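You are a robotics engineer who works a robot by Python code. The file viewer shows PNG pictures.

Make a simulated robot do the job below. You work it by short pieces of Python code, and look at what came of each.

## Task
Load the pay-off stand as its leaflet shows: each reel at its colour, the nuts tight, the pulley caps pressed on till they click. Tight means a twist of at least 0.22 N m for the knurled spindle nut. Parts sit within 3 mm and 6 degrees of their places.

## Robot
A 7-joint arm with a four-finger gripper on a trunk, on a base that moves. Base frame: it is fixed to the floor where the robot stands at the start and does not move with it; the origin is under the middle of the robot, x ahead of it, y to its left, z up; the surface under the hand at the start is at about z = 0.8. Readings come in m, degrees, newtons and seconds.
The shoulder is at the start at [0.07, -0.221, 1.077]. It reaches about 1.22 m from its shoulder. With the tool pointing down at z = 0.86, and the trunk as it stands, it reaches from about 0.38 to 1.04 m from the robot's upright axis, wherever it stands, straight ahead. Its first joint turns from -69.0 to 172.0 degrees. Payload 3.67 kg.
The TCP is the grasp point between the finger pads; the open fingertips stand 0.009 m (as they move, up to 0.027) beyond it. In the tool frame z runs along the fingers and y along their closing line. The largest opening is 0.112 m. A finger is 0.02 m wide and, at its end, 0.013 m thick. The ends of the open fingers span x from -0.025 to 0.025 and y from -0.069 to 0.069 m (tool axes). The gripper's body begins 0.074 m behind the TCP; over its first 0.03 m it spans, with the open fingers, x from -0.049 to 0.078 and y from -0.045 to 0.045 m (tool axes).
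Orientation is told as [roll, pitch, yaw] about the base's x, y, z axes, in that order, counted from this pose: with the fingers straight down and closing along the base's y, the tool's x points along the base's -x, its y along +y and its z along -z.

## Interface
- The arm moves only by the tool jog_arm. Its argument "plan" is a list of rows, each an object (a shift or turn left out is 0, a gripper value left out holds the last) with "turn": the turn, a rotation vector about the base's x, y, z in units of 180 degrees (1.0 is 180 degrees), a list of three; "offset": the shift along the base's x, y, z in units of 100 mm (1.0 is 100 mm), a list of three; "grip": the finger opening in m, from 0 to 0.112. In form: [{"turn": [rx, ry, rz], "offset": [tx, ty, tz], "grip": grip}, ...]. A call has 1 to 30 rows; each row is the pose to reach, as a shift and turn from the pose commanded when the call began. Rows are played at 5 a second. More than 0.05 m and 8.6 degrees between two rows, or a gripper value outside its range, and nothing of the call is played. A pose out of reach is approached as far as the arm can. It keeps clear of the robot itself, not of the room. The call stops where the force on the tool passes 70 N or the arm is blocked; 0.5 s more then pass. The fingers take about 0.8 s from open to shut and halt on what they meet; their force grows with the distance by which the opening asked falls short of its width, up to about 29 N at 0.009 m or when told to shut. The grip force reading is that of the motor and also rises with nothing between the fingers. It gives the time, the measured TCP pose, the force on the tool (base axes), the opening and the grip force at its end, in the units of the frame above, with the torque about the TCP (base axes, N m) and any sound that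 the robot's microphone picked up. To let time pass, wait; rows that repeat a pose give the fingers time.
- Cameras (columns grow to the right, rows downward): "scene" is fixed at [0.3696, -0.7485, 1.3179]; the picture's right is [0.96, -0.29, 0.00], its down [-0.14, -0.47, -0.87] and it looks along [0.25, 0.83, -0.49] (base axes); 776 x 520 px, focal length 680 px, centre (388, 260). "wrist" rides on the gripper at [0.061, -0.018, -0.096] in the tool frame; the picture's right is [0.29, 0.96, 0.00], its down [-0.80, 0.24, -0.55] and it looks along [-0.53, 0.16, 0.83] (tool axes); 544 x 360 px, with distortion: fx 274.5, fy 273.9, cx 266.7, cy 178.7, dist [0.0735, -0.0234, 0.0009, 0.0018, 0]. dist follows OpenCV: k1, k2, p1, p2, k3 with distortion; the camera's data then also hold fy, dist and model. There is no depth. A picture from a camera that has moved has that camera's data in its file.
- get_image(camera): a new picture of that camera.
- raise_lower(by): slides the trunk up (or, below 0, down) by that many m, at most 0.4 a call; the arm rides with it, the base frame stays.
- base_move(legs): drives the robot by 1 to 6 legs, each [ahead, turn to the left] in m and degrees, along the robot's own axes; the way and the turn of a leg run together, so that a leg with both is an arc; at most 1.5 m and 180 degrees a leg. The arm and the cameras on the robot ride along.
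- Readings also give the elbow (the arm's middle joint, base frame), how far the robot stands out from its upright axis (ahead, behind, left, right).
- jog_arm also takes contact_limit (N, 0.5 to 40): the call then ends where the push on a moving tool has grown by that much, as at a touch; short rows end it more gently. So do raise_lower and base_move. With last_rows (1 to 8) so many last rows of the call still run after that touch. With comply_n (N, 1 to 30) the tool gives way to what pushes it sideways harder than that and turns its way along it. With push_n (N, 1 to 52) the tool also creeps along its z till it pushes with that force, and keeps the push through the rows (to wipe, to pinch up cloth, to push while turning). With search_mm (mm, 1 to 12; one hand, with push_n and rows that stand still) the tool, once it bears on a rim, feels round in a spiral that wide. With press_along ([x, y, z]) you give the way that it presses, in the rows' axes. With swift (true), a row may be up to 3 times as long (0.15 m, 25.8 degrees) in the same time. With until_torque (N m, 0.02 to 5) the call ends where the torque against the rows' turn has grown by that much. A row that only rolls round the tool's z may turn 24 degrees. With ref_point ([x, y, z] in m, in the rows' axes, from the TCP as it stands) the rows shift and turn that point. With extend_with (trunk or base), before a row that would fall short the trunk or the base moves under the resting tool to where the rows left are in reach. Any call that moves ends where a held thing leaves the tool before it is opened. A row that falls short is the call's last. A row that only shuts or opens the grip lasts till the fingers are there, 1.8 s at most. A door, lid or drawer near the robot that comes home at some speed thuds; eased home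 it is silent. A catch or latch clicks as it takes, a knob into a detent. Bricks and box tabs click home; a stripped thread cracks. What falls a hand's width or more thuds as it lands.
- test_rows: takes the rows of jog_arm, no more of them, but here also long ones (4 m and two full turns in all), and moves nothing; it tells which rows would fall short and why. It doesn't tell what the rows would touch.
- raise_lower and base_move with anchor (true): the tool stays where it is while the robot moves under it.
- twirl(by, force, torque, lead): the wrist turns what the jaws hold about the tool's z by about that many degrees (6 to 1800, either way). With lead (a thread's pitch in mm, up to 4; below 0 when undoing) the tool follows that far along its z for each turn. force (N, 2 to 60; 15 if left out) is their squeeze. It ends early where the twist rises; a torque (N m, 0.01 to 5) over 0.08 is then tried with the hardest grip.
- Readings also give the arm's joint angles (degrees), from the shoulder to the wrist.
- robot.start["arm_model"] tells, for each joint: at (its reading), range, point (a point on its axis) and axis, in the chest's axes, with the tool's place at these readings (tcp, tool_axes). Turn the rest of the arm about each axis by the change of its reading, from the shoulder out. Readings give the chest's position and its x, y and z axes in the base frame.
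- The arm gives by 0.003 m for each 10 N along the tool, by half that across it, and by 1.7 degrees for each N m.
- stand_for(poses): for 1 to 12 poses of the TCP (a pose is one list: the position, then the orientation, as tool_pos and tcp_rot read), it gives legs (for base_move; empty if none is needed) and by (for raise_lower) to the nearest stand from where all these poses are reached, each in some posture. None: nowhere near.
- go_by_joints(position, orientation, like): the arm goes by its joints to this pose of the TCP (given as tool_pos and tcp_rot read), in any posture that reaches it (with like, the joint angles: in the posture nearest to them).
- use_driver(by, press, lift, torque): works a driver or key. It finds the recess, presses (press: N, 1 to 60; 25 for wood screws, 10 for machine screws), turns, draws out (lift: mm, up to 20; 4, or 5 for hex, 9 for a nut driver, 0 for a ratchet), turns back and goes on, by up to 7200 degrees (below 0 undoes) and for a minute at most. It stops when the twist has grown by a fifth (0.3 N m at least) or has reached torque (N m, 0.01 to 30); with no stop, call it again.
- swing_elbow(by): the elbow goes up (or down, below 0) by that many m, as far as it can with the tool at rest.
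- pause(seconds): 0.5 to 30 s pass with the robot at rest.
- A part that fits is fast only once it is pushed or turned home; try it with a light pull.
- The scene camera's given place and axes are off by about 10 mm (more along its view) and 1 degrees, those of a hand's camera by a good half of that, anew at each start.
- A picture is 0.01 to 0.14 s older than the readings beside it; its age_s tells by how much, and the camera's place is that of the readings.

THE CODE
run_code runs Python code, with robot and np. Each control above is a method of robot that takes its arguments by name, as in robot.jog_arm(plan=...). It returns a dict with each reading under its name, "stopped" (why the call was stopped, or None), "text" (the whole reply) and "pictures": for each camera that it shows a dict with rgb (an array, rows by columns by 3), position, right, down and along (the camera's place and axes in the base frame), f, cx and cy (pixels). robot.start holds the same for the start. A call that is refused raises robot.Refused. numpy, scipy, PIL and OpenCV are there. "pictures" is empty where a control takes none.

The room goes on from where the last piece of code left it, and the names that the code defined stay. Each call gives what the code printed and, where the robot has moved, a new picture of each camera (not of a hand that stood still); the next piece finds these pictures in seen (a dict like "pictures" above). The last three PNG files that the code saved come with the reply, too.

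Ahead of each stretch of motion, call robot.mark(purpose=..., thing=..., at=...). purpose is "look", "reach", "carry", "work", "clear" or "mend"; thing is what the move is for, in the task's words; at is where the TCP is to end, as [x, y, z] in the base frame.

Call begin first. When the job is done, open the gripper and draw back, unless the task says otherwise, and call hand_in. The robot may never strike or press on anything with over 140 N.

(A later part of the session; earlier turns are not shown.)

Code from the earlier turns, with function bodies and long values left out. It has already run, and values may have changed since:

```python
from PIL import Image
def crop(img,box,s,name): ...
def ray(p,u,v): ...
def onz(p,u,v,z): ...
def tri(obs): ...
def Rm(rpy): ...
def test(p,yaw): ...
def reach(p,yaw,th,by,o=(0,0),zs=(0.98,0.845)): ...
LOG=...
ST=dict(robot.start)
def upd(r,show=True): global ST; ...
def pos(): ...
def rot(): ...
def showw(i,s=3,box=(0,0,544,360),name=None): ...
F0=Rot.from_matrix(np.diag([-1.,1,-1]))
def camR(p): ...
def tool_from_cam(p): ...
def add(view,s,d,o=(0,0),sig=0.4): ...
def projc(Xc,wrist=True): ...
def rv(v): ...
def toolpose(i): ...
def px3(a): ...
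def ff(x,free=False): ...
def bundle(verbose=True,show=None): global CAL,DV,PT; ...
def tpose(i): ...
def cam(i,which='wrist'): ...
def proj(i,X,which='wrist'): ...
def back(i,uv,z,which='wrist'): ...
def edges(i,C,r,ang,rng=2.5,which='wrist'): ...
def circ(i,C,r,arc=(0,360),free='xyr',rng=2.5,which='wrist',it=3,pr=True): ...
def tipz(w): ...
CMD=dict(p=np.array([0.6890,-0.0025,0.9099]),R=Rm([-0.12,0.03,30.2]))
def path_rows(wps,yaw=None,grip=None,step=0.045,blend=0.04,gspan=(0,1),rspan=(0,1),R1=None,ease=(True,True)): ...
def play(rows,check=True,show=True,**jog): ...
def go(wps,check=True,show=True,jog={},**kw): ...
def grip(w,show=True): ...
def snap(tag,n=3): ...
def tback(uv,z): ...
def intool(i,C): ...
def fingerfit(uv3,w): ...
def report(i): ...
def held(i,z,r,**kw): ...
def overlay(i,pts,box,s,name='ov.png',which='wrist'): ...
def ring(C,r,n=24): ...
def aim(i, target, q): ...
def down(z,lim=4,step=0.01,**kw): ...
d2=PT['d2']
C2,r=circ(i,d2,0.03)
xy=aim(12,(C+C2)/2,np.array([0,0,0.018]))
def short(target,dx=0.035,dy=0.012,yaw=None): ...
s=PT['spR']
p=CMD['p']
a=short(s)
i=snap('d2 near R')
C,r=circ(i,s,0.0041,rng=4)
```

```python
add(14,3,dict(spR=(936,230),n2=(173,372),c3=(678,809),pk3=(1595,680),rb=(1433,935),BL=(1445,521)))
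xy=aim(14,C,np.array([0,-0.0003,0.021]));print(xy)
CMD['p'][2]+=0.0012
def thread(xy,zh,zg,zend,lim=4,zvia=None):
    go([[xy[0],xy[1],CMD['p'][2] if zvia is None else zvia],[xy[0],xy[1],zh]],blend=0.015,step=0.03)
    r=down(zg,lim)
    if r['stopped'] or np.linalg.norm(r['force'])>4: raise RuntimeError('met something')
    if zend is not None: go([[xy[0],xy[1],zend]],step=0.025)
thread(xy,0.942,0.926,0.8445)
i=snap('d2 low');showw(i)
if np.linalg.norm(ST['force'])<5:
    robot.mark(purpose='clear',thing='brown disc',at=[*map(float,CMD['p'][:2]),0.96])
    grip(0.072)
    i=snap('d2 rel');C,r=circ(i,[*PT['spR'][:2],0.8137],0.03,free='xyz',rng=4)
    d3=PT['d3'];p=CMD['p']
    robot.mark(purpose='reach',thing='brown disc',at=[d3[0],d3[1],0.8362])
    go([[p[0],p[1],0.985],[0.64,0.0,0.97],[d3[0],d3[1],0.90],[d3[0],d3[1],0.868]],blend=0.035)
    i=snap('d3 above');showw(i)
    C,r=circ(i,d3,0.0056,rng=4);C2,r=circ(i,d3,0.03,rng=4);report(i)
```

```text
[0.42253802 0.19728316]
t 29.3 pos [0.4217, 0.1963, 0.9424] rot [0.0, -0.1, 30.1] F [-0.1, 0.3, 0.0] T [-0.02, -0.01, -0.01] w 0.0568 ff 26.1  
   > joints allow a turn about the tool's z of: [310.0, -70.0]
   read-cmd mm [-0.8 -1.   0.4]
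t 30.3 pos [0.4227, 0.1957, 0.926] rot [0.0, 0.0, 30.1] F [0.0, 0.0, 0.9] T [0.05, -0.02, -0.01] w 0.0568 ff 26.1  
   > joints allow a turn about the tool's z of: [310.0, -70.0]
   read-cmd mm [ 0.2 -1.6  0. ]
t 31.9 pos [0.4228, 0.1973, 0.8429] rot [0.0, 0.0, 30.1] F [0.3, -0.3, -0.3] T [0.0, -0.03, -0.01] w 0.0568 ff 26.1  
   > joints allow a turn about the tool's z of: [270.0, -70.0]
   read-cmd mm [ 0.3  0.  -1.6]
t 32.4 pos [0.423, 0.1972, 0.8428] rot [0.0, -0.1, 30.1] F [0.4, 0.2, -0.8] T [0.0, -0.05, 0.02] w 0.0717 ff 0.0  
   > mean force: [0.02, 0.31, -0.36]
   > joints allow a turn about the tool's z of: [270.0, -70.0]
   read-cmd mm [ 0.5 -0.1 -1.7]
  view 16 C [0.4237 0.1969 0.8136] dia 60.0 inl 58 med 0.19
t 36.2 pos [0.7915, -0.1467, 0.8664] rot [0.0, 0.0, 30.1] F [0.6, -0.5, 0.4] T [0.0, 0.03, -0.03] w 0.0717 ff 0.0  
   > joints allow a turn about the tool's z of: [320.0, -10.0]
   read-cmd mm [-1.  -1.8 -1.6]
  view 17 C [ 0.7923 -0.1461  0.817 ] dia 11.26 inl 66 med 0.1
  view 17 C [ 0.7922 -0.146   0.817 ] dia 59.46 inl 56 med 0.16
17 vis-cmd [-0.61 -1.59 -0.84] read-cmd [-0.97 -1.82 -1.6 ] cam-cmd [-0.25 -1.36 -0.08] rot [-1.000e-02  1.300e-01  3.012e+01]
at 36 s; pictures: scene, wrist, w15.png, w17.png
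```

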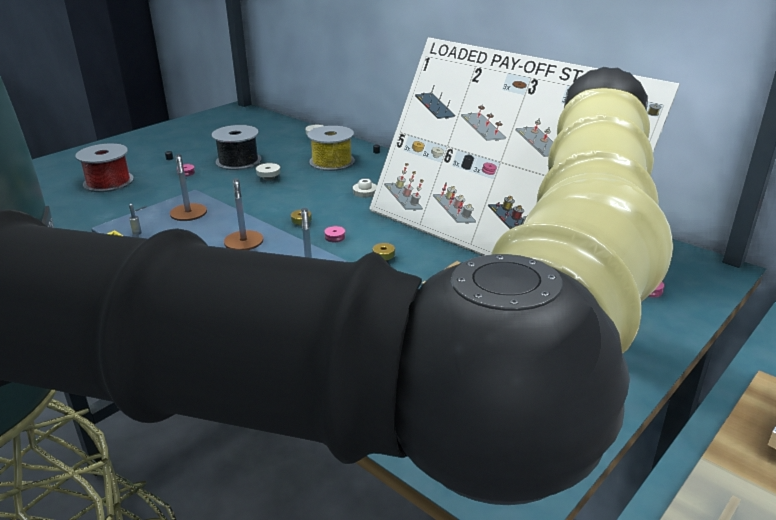

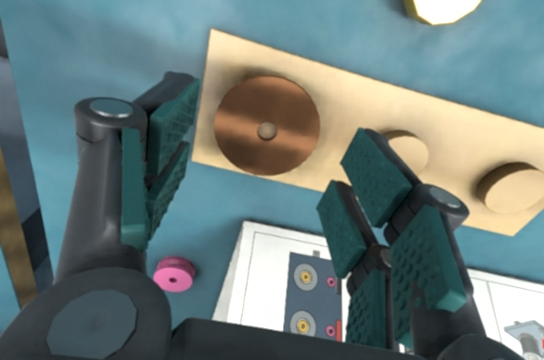

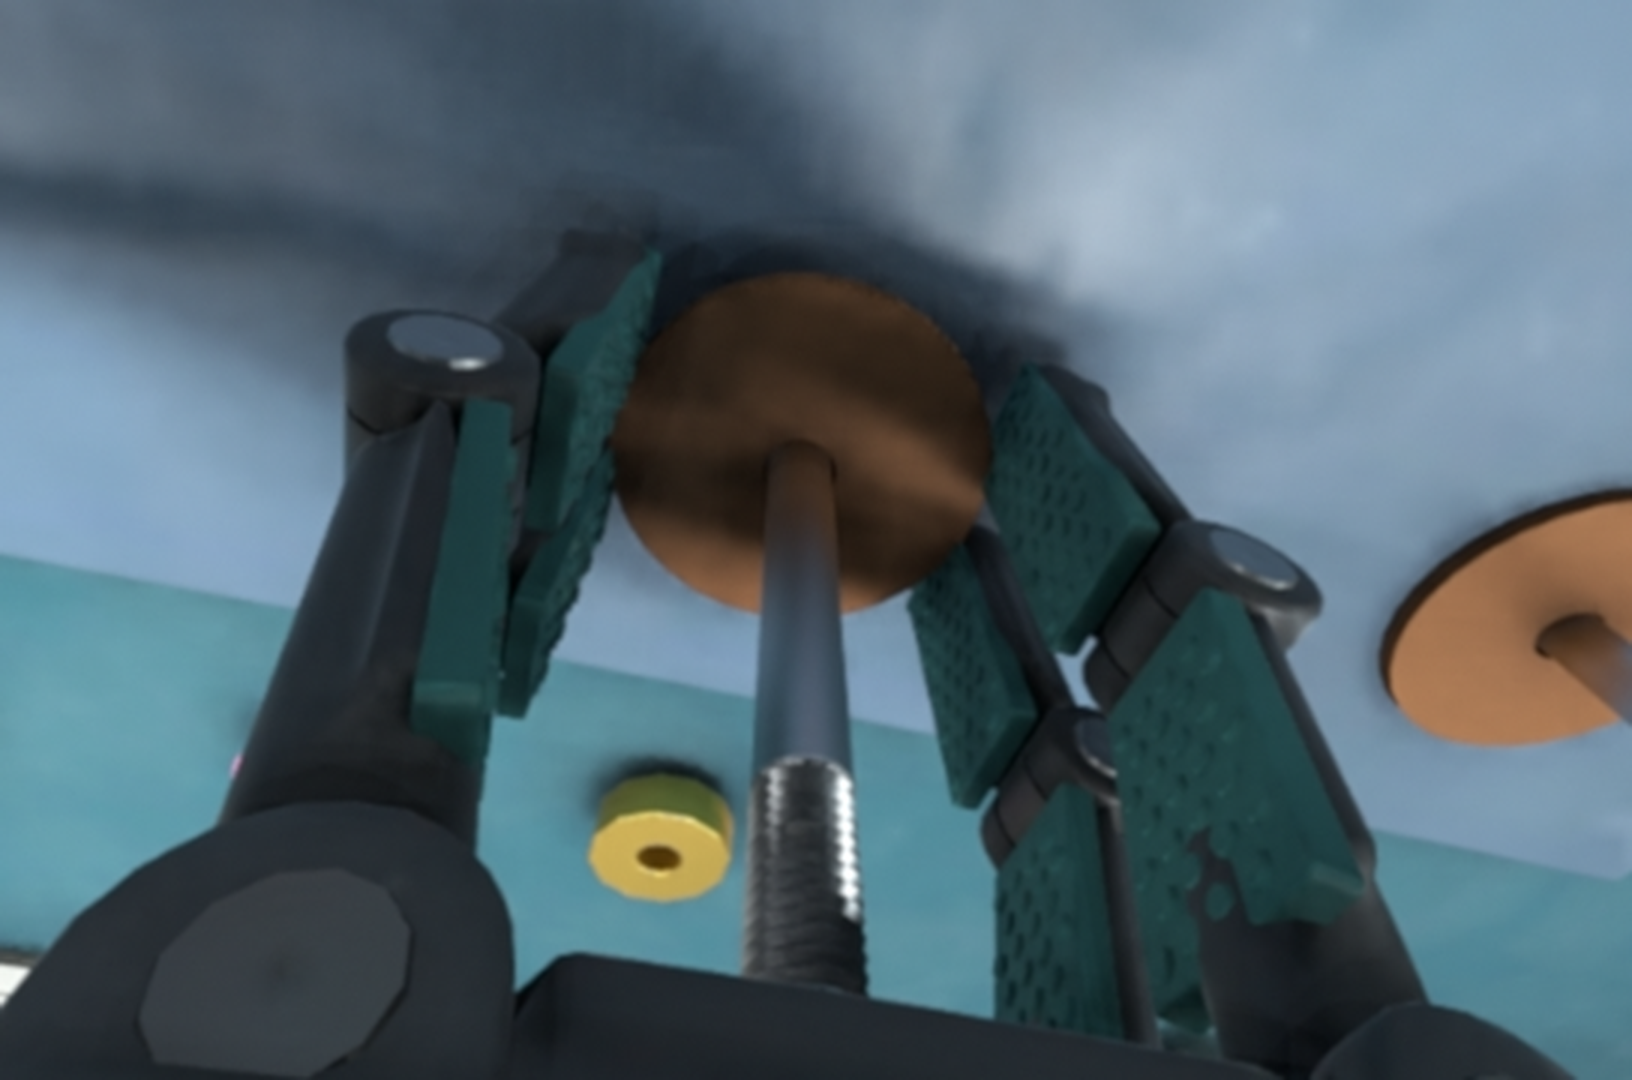

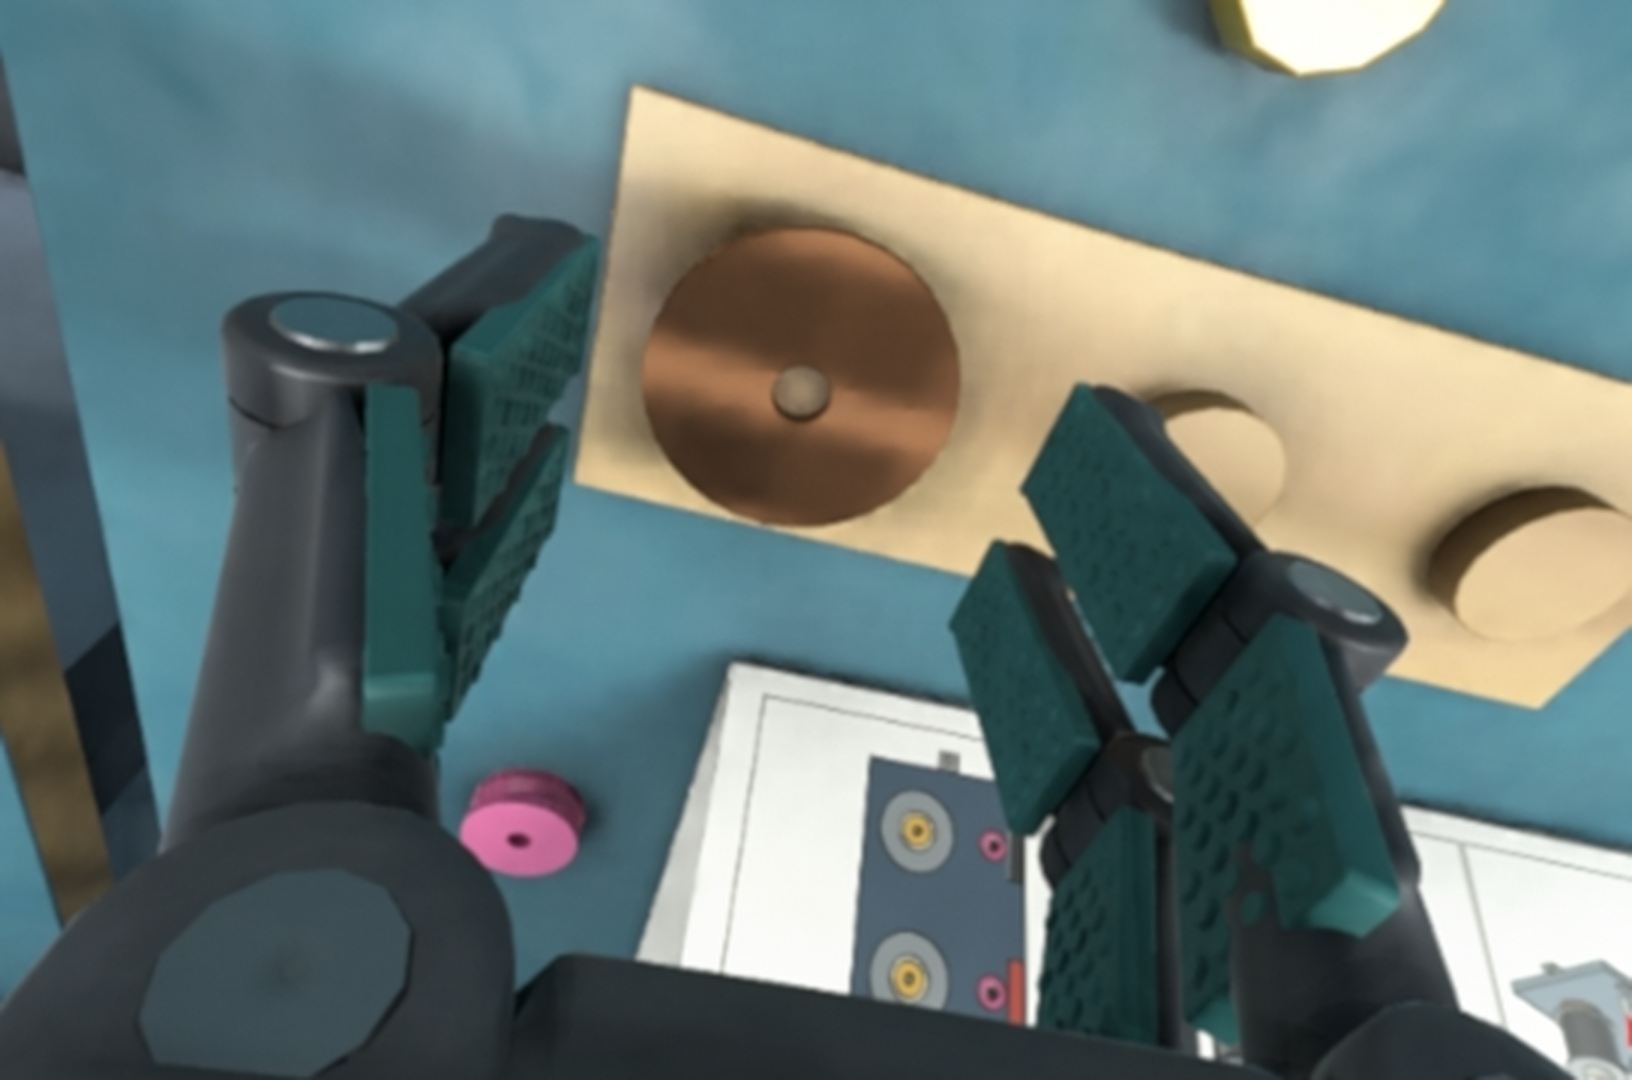

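```python
add(17,3,dict(d3=(801,393),pk1=(518,840),lf2=(731,661),cd2=(1540,708)))
xy=aim(17,(C+C2)/2,np.array([0,0,0.018]));print(xy)
go([[xy[0],xy[1],0.855],[xy[0],xy[1],0.8368]],step=0.02,show=False)
grip(0.046)
i=snap('d3 held');q=held(i,0.0186,0.0056);held(i,0.0186,0.03)
assert 0.054<ST['gripper_width']<0.062
s=PT['spB'];p=CMD['p'];a=short(s)
robot.mark(purpose='carry',thing='brown disc',at=[s[0],s[1],0.8435])
go([[p[0],p[1],0.90],[0.66,-0.03,0.965],[a[0],a[1],0.958]],blend=0.06)
i=snap('d3 near B');showw(i)
C,r=circ(i,s,0.0041,rng=4);q=held(i,0.0186,0.0056);report(i);print(aim(i,C,np.array([0,-0.0003,0.021])))
```

```text
[ 0.79291915 -0.14443873]
t 37.9 pos [0.7922, -0.146, 0.836] rot [0.0, 0.0, 30.1] F [0.2, -0.9, 1.1] T [-0.04, 0.0, -0.02] w 0.0573 ff 27.9  
   > mean force: [0.04, 0.27, 0.01]
   > joints allow a turn about the tool's z of: [320.0, -10.0]
   read-cmd mm [-0.7 -1.6 -0.8]
held [ 1.51 -0.54 18.6 ] dia 11.0
held [ 1.59 -0.62 18.6 ] dia 59.21
t 40.5 pos [0.5348, 0.0743, 0.9552] rot [-0.1, 0.0, 30.1] F [-0.6, 0.7, -0.1] T [-0.02, 0.0, -0.01] w 0.0573 ff 26.9  
   > joints allow a turn about the tool's z of: [330.0, -60.0]
   read-cmd mm [-1.8 -1.6 -2.8]
  view 19 C [0.4991 0.0679 0.914 ] dia 8.03 inl 72 med 0.09
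held [ 1.81 -0.6  18.61] dia 10.8
19 vis-cmd [-1.45 -0.8  -1.01] read-cmd [-1.76 -1.62 -2.8 ] cam-cmd [-1.14  0.02  0.77] rot [-0.12  0.13 30.1 ]
[0.50044772 0.06899902]
at 40 s; pictures: scene, wrist, w19.png
```

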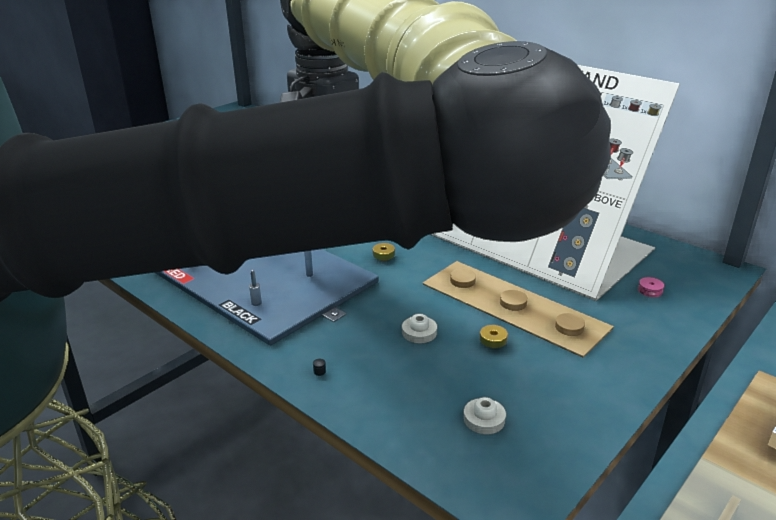

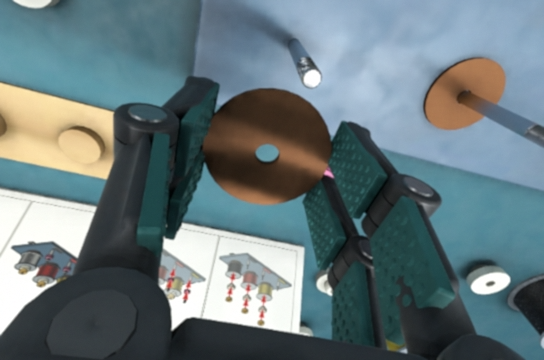

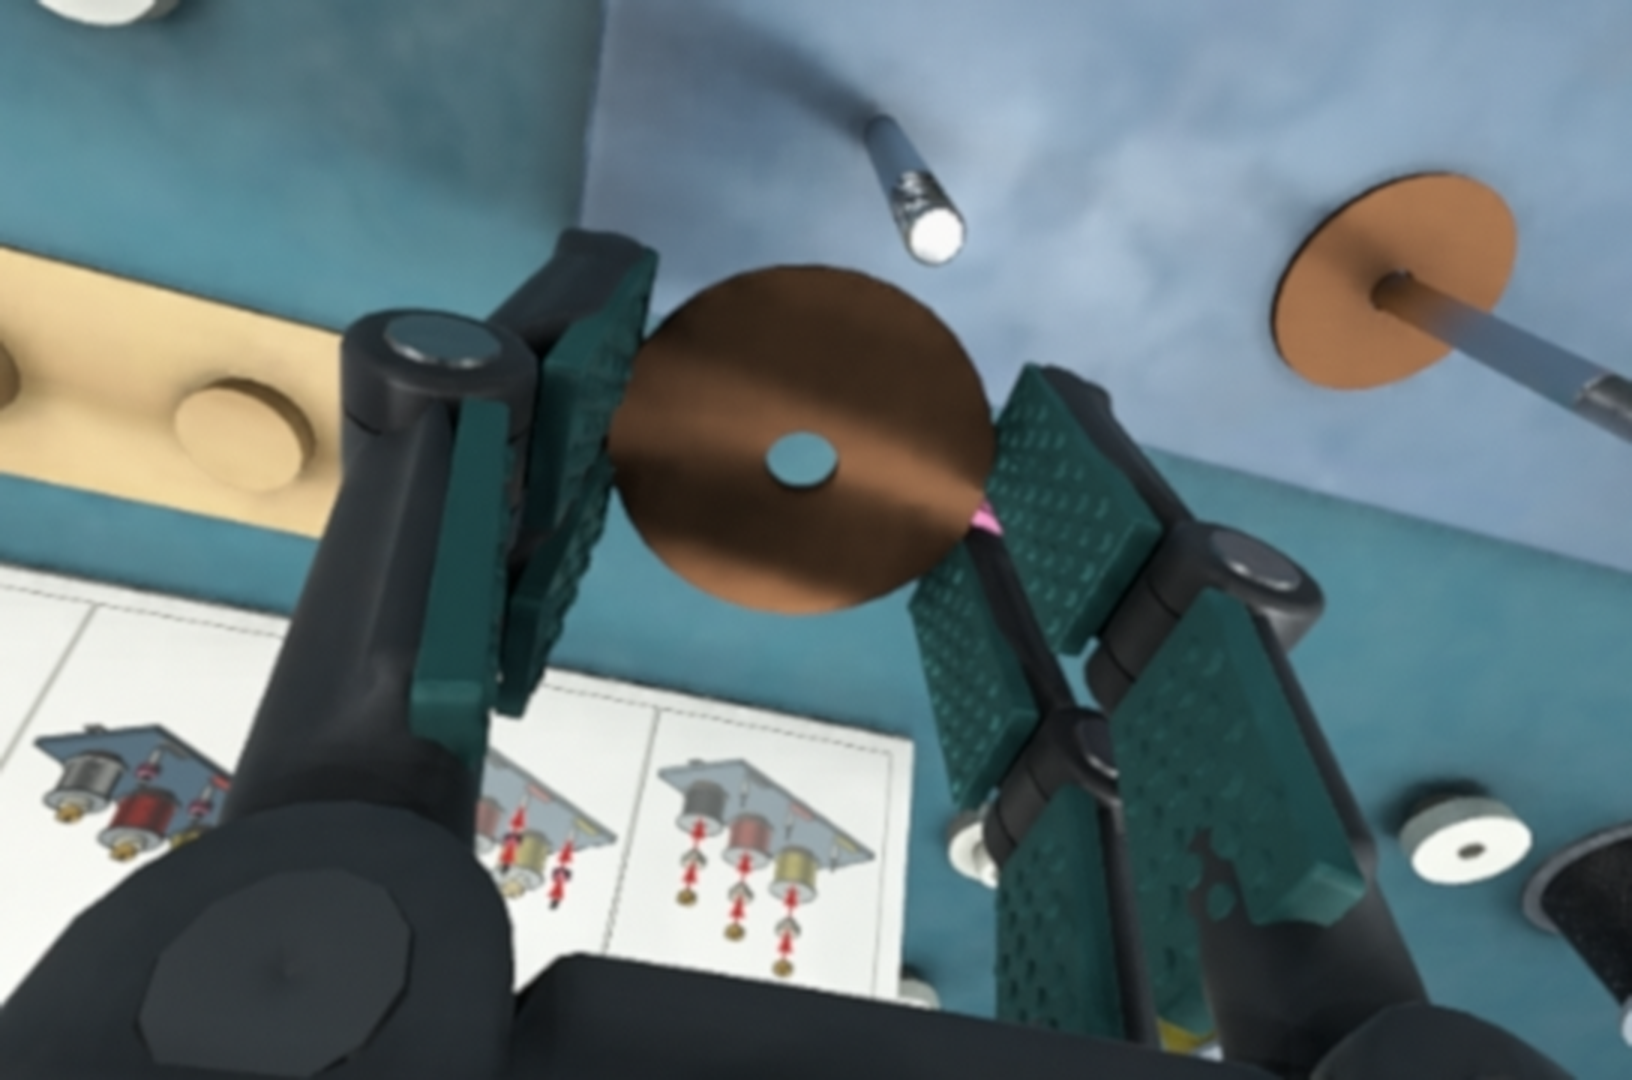

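```python
add(19,3,dict(spB=(936,235),u1=(1471,851),lf1=(913,741)))
xy=aim(19,C,np.array([0.0014,-0.0005,0.021]));print(xy)
thread(xy,0.942,0.926,0.8448)
i=snap('d3 low');showw(i)
if np.linalg.norm(ST['force'])<5:
    robot.mark(purpose='clear',thing='brown disc',at=[*map(float,CMD['p'][:2]),0.96])
    grip(0.07)
    i=snap('d3 rel');C,r=circ(i,[*PT['spB'][:2],0.8137],0.03,free='xyz',rng=4)
    c=PT['c1'];p=CMD['p']
    robot.mark(purpose='reach',thing='lower cone',at=[c[0],c[1],0.831])
    go([[p[0],p[1],0.985],[c[0],c[1],0.93],[c[0],c[1],0.865]],blend=0.035,grip=0.06,gspan=(0.5,1))
    i=snap('c1 above');showw(i)
    C,r=circ(i,c,0.0053,rng=4);report(i)
```

```text
[0.50155863 0.06987416]
t 41.6 pos [0.5015, 0.0678, 0.9409] rot [0.0, 0.0, 30.1] F [0.1, 0.6, -0.3] T [0.01, 0.0, 0.02] w 0.0573 ff 27.8  
   > joints allow a turn about the tool's z of: [330.0, -60.0]
   read-cmd mm [-0.1 -2.1 -1.1]
t 42.7 pos [0.5012, 0.0692, 0.9251] rot [0.0, 0.0, 30.1] F [-0.8, -0.9, 0.7] T [0.01, 0.01, 0.02] w 0.0573 ff 27.1  
   > joints allow a turn about the tool's z of: [330.0, -60.0]
   read-cmd mm [-0.4 -0.7 -0.9]
t 44.3 pos [0.5004, 0.0698, 0.8431] rot [0.0, 0.0, 30.1] F [0.1, 0.0, -0.4] T [0.02, 0.02, 0.0] w 0.0573 ff 27.1  
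   > joints allow a turn about the tool's z of: [280.0, -60.0]
   read-cmd mm [-1.2 -0.1 -1.7]
t 45.2 pos [0.4999, 0.0701, 0.8428] rot [0.0, 0.0, 30.1] F [0.2, 0.2, 0.2] T [-0.01, 0.02, 0.02] w 0.07 ff 0.0  
   > mean force: [-0.27, -0.01, -0.07]
   > joints allow a turn about the tool's z of: [280.0, -60.0]
   read-cmd mm [-1.7  0.2 -2. ]
  view 21 C [0.5    0.0689 0.8135] dia 60.0 inl 59 med 0.12
t 47.8 pos [0.6079, -0.0953, 0.8638] rot [0.1, -0.1, 30.1] F [-0.5, -0.2, -0.6] T [-0.05, 0.03, 0.01] w 0.0599 ff 0.1  
   > joints allow a turn about the tool's z of: [300.0, -40.0]
   read-cmd mm [-1.  -2.3 -1.2]
  view 22 C [ 0.6101 -0.0936  0.8212] dia 14.78 inl 16 med 0.2
22 vis-cmd [-0.74 -1.6  -0.32] read-cmd [-1.02 -2.27 -1.2 ] cam-cmd [-0.46 -0.93  0.57] rot [ 7.000e-02 -3.000e-02  3.019e+01]
at 48 s; pictures: scene, wrist, w20.png, w22.png
```

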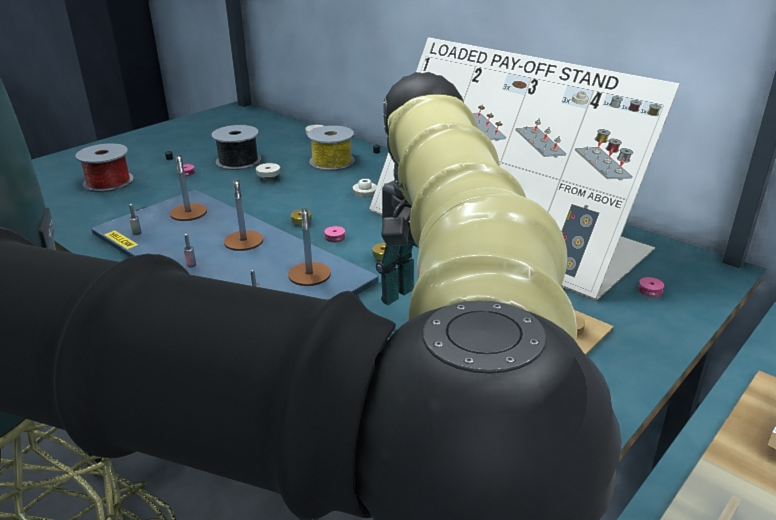

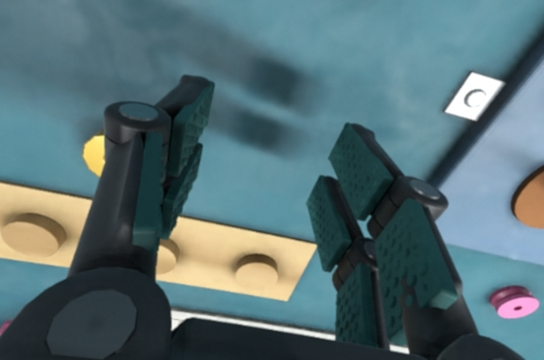

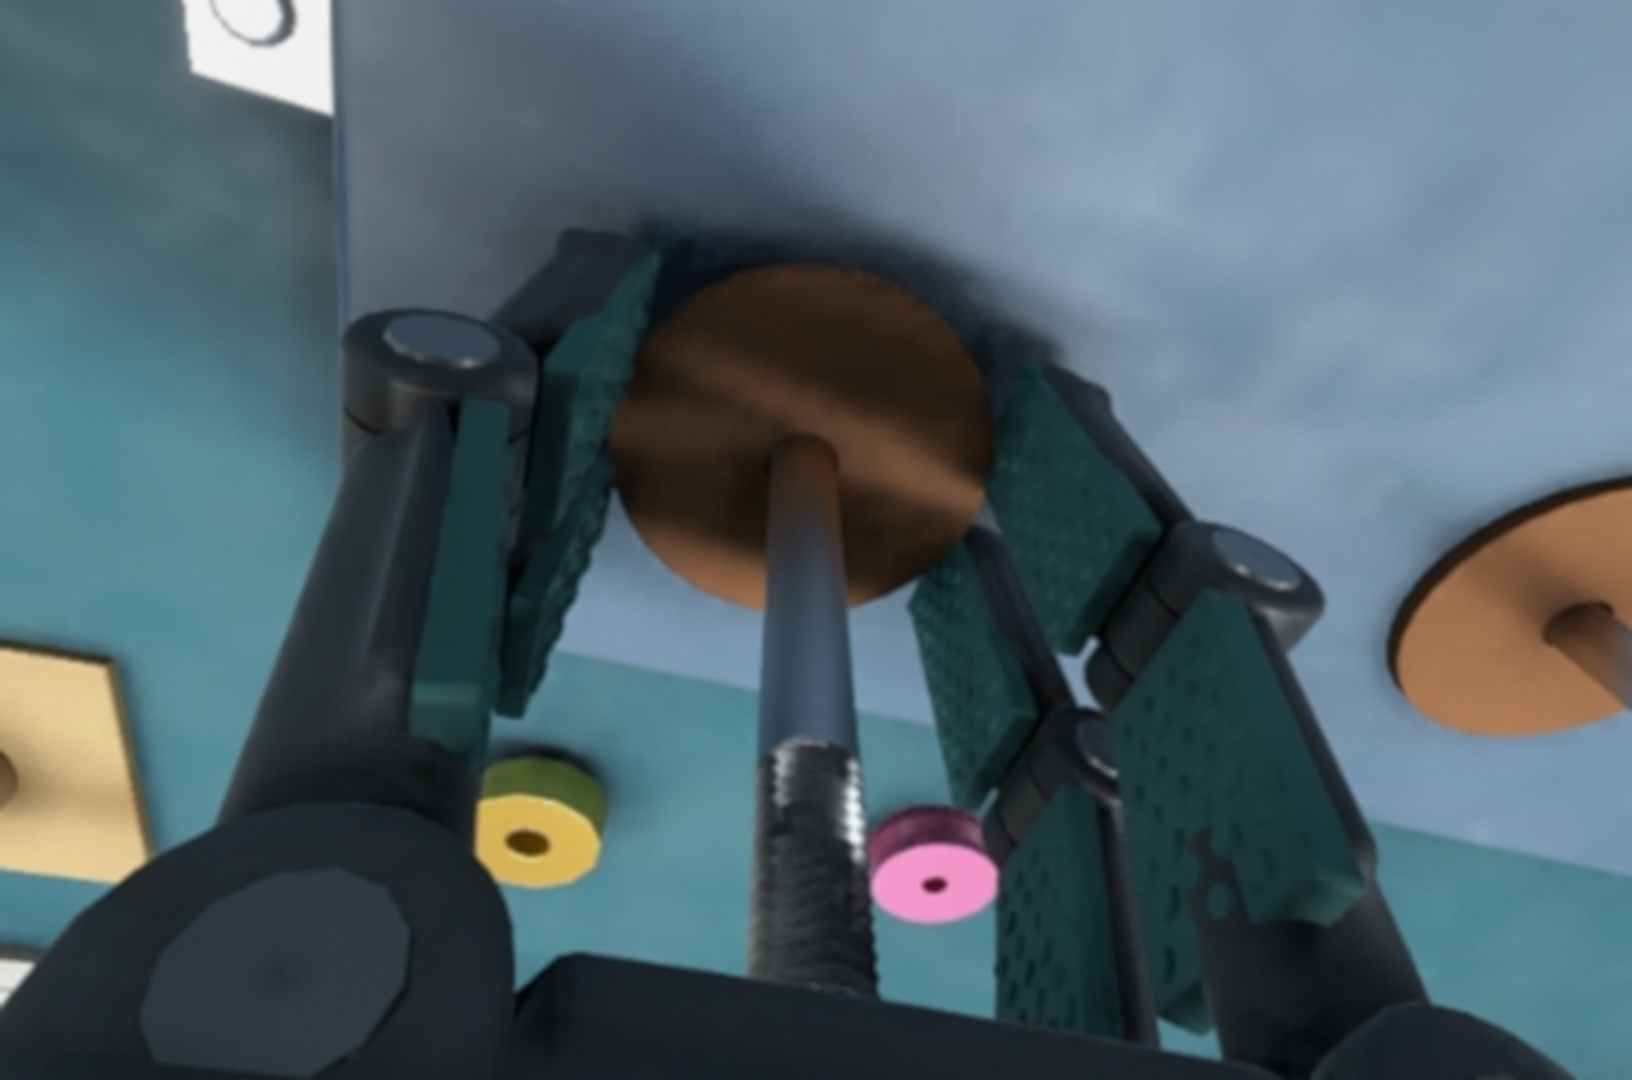

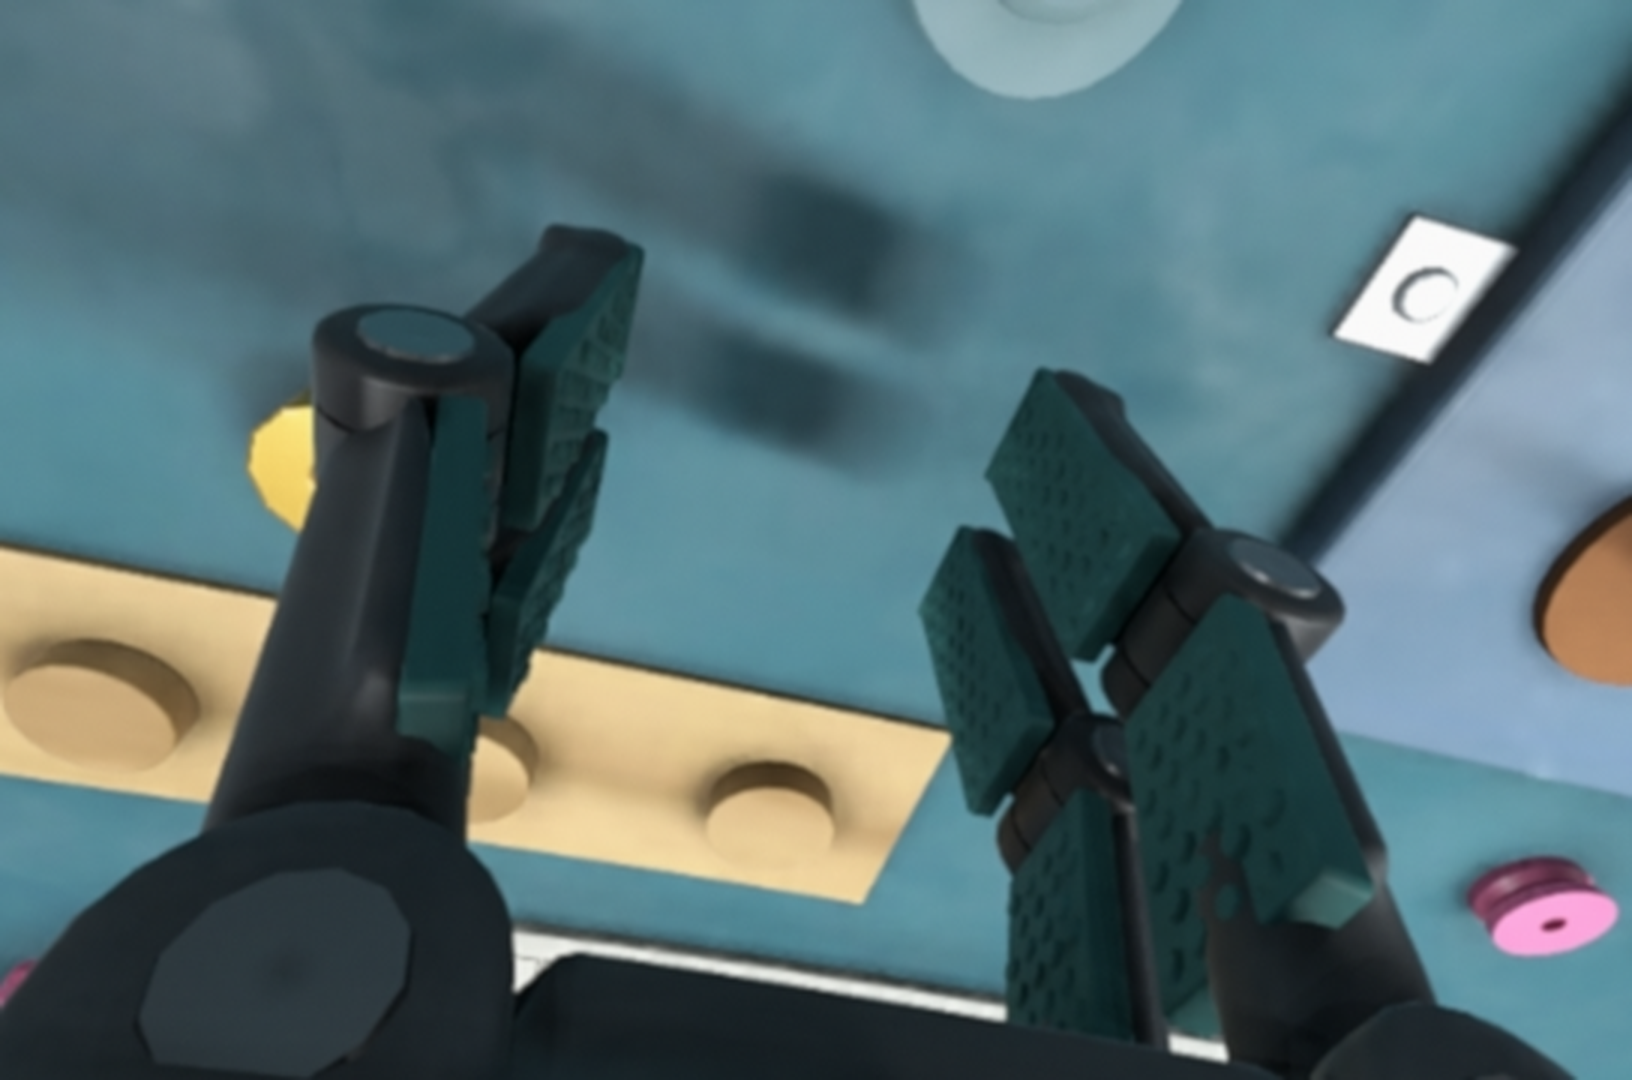

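```python
print(ST['text'])
i=snap('c1 lost');showw(i)
Image.fromarray(np.vstack([LOG[k]['scene']['rgb'][200:520,200:776] for k in (19,21,22)])).resize((1152,1920),Image.BICUBIC).save('a.png')
print('ghost at',back(22,px3([(1050,-40)]),0.812))
for k in (19,20,21,22,23): print(k,LOG[k]['wrist']['age_s'],LOG[k]['joints'])
```

```text
time: 47.8
tool_pos: [0.6079, -0.0953, 0.8638]
tcp_rot: [0.1, -0.1, 30.1]
force: [-0.5, -0.2, -0.6]
torque: [-0.05, 0.03, 0.01]
gripper_width: 0.0599
finger_force: 0.1
joint angles: [93.0, 43.8, 87.0, 121.6, 91.3, 87.9, -132.4]
elbow: [0.4714, -0.5544, 1.1031]
joints allow a turn about the tool's z of: [300.0, -40.0]
trunk travel left (down, up): [-0.528, 0.312]
robot x, y, heading: [0.0038, -0.0023, -0.1]
stands out: [0.659, 0.28, 0.3, 0.635]
chest position: [-0.0005, -0.0009, 1.0829]
chest axes: [[1.0, -0.0002, -0.0003], [0.0002, 1.0, 0.0005], [0.0003, -0.0005, 1.0]]
ghost at [[ 0.53822538 -0.11783594  0.812     ]]
19 0.045 [100.2, 24.7, 91.3, 120.6, 100.8, 90.2, -114.1]
20 0.017 [93.8, 24.8, 84.1, 126.0, 90.3, 84.5, -109.1]
21 0.032 [93.7, 24.8, 84.6, 126.0, 90.5, 85.0, -109.1]
22 0.023 [93.0, 43.8, 87.0, 121.6, 91.3, 87.9, -132.4]
23 0.023 [93.0, 43.8, 87.0, 121.6, 91.3, 87.9, -132.4]
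at 48 s; pictures: w23.png, a.png
```

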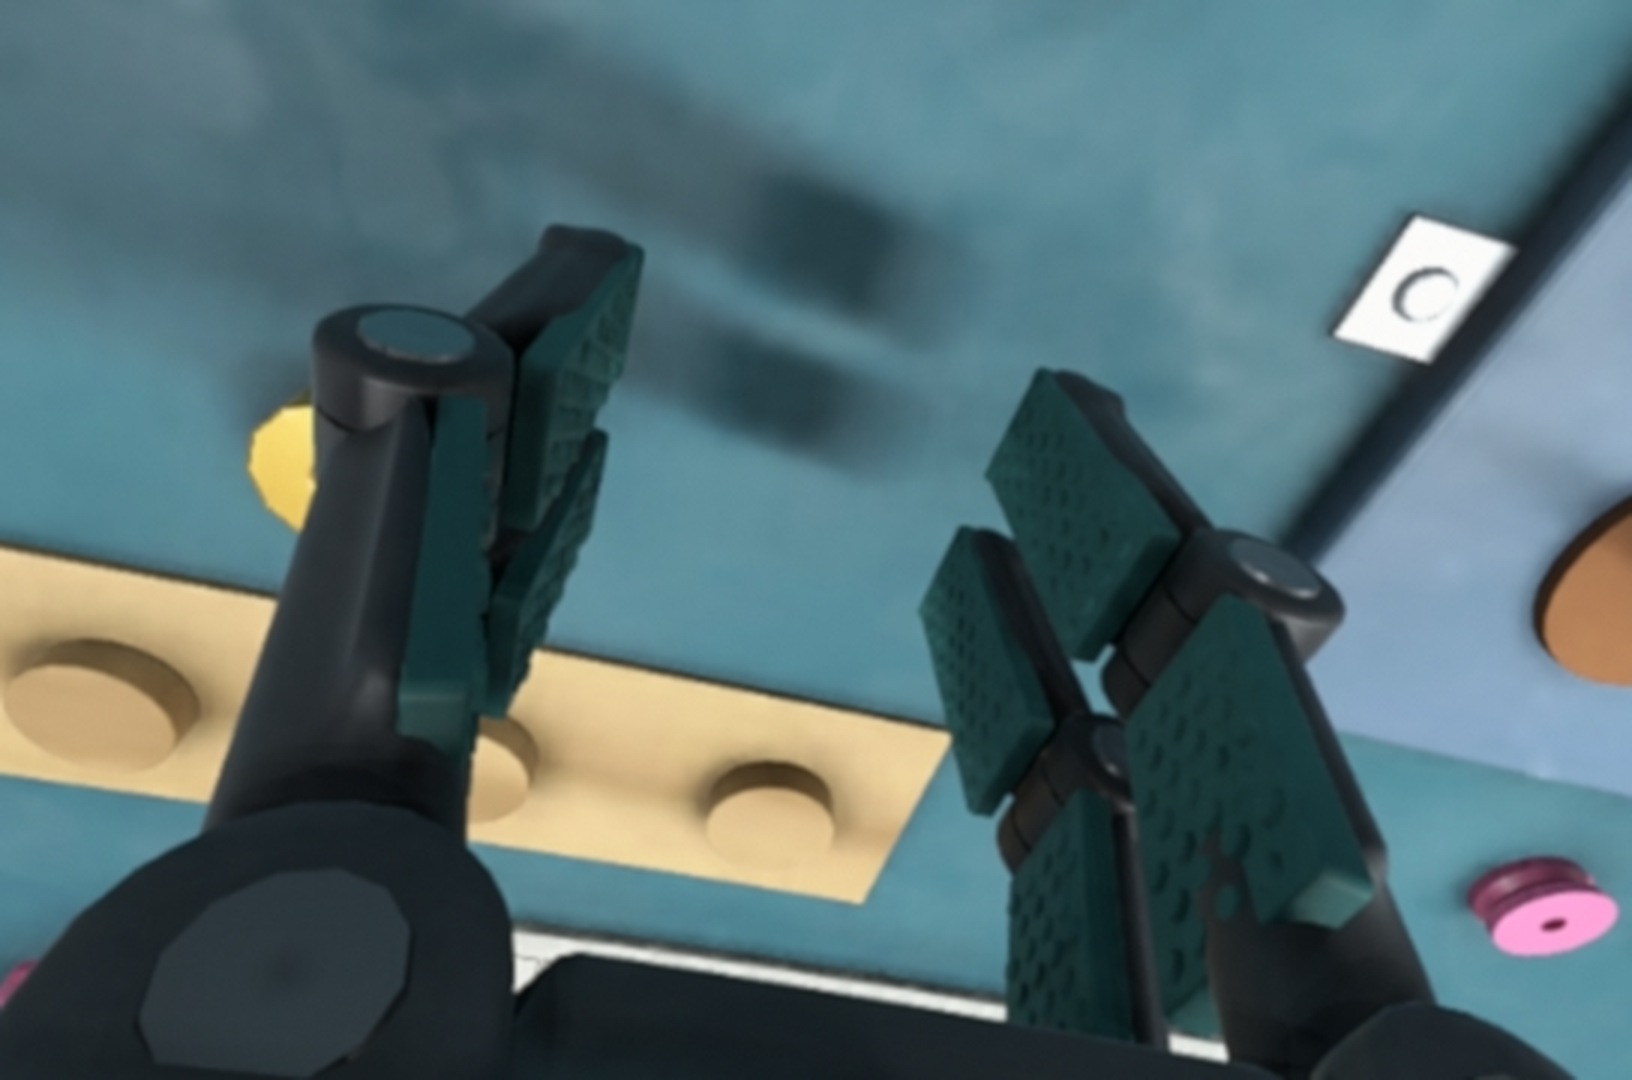

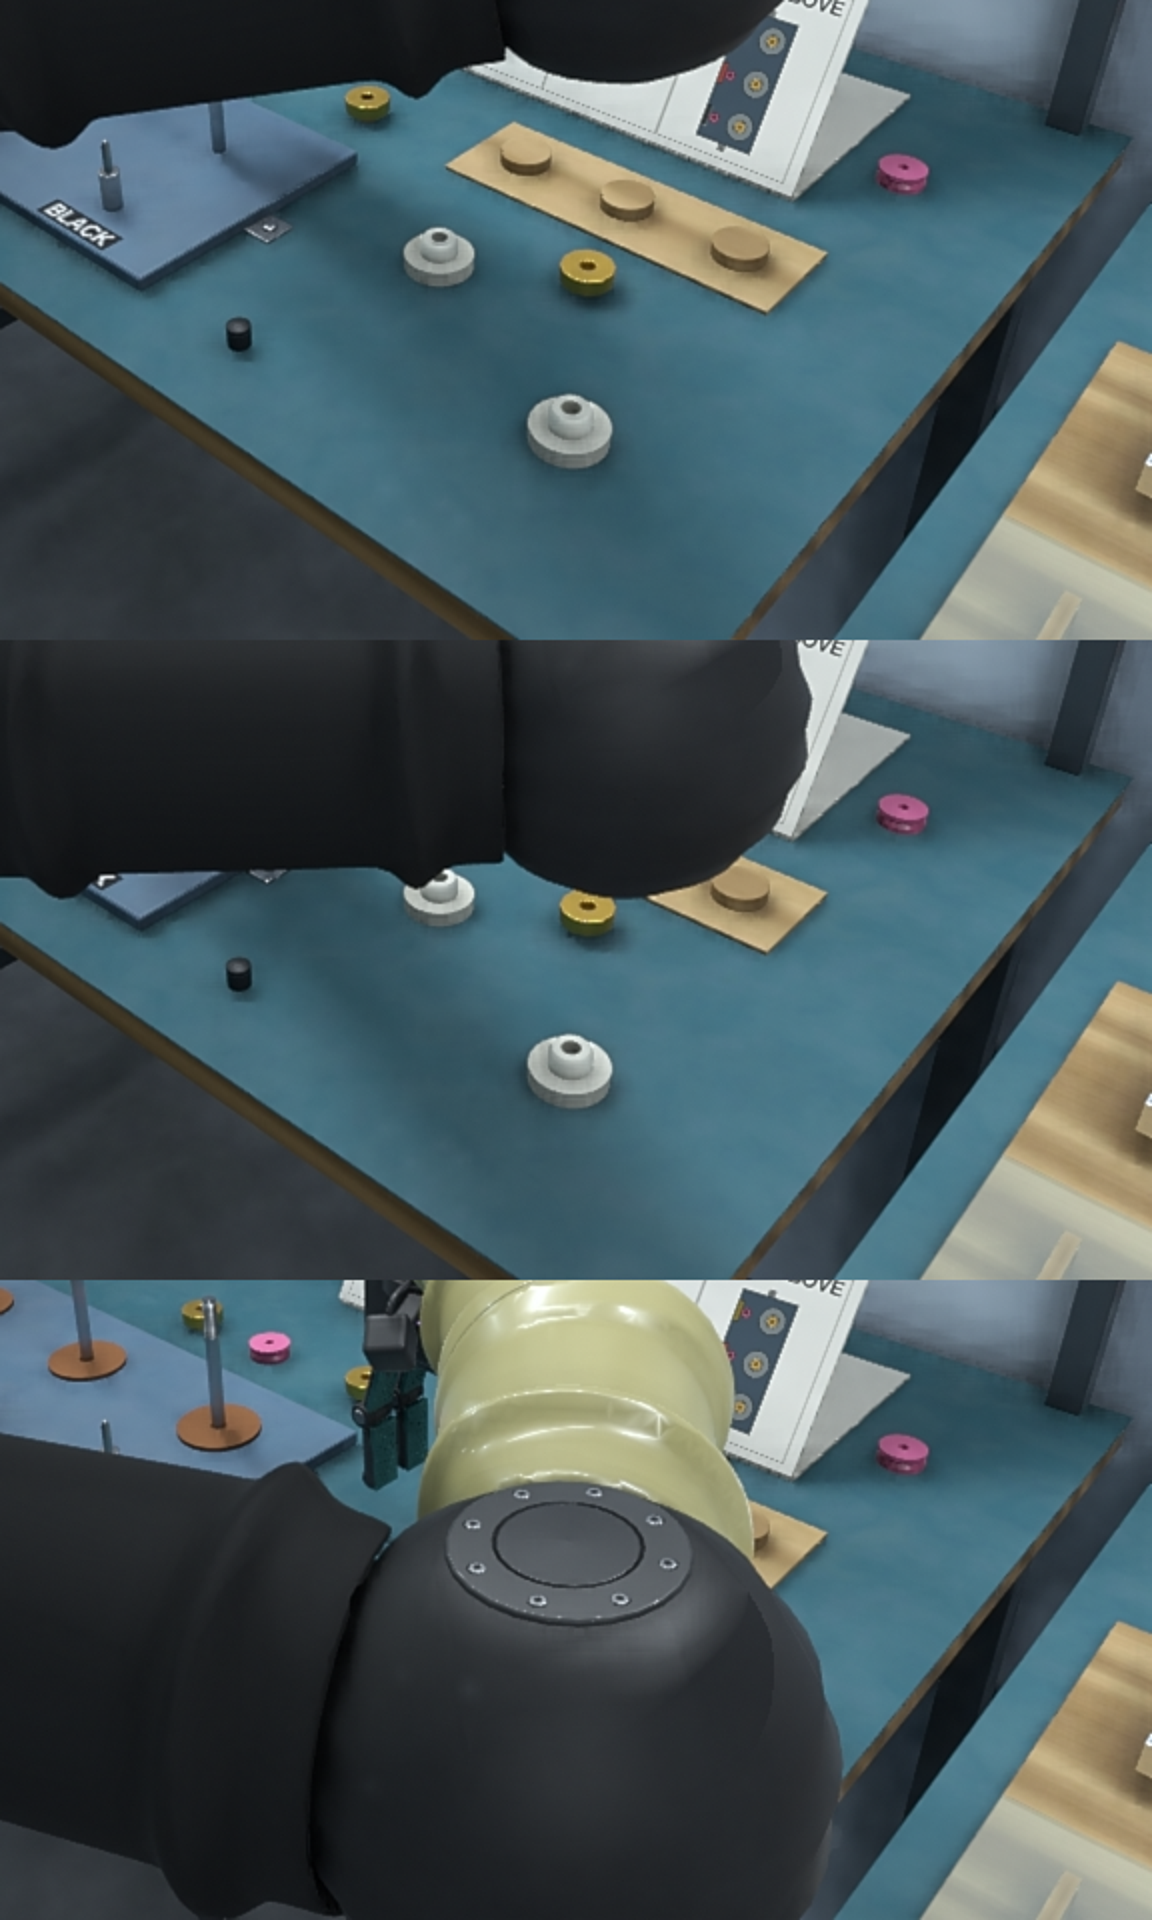

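```python
robot.mark(purpose='mend',thing='lower cone',at=[0.505,-0.135,0.93])
p=CMD['p']
go([[p[0]-0.01,p[1],0.90],[0.505,-0.135,0.93]],blend=0.03)
i=snap('c1 search');showw(i)
print(ST['joint angles'],ST['elbow'])
```

```text
t 49.4 pos [0.5048, -0.1363, 0.9292] rot [0.0, -0.2, 30.1] F [-0.5, 0.1, 1.3] T [-0.04, 0.01, -0.03] w 0.0599 ff 0.0  
   > joints allow a turn about the tool's z of: [300.0, -40.0]
   read-cmd mm [-0.2 -1.3 -0.8]
[98.8, 52.1, 90.4, 135.5, 98.7, 91.1, -126.5] [0.4144, -0.6097, 1.1354]
at 49 s; pictures: scene, wrist, w24.png
```

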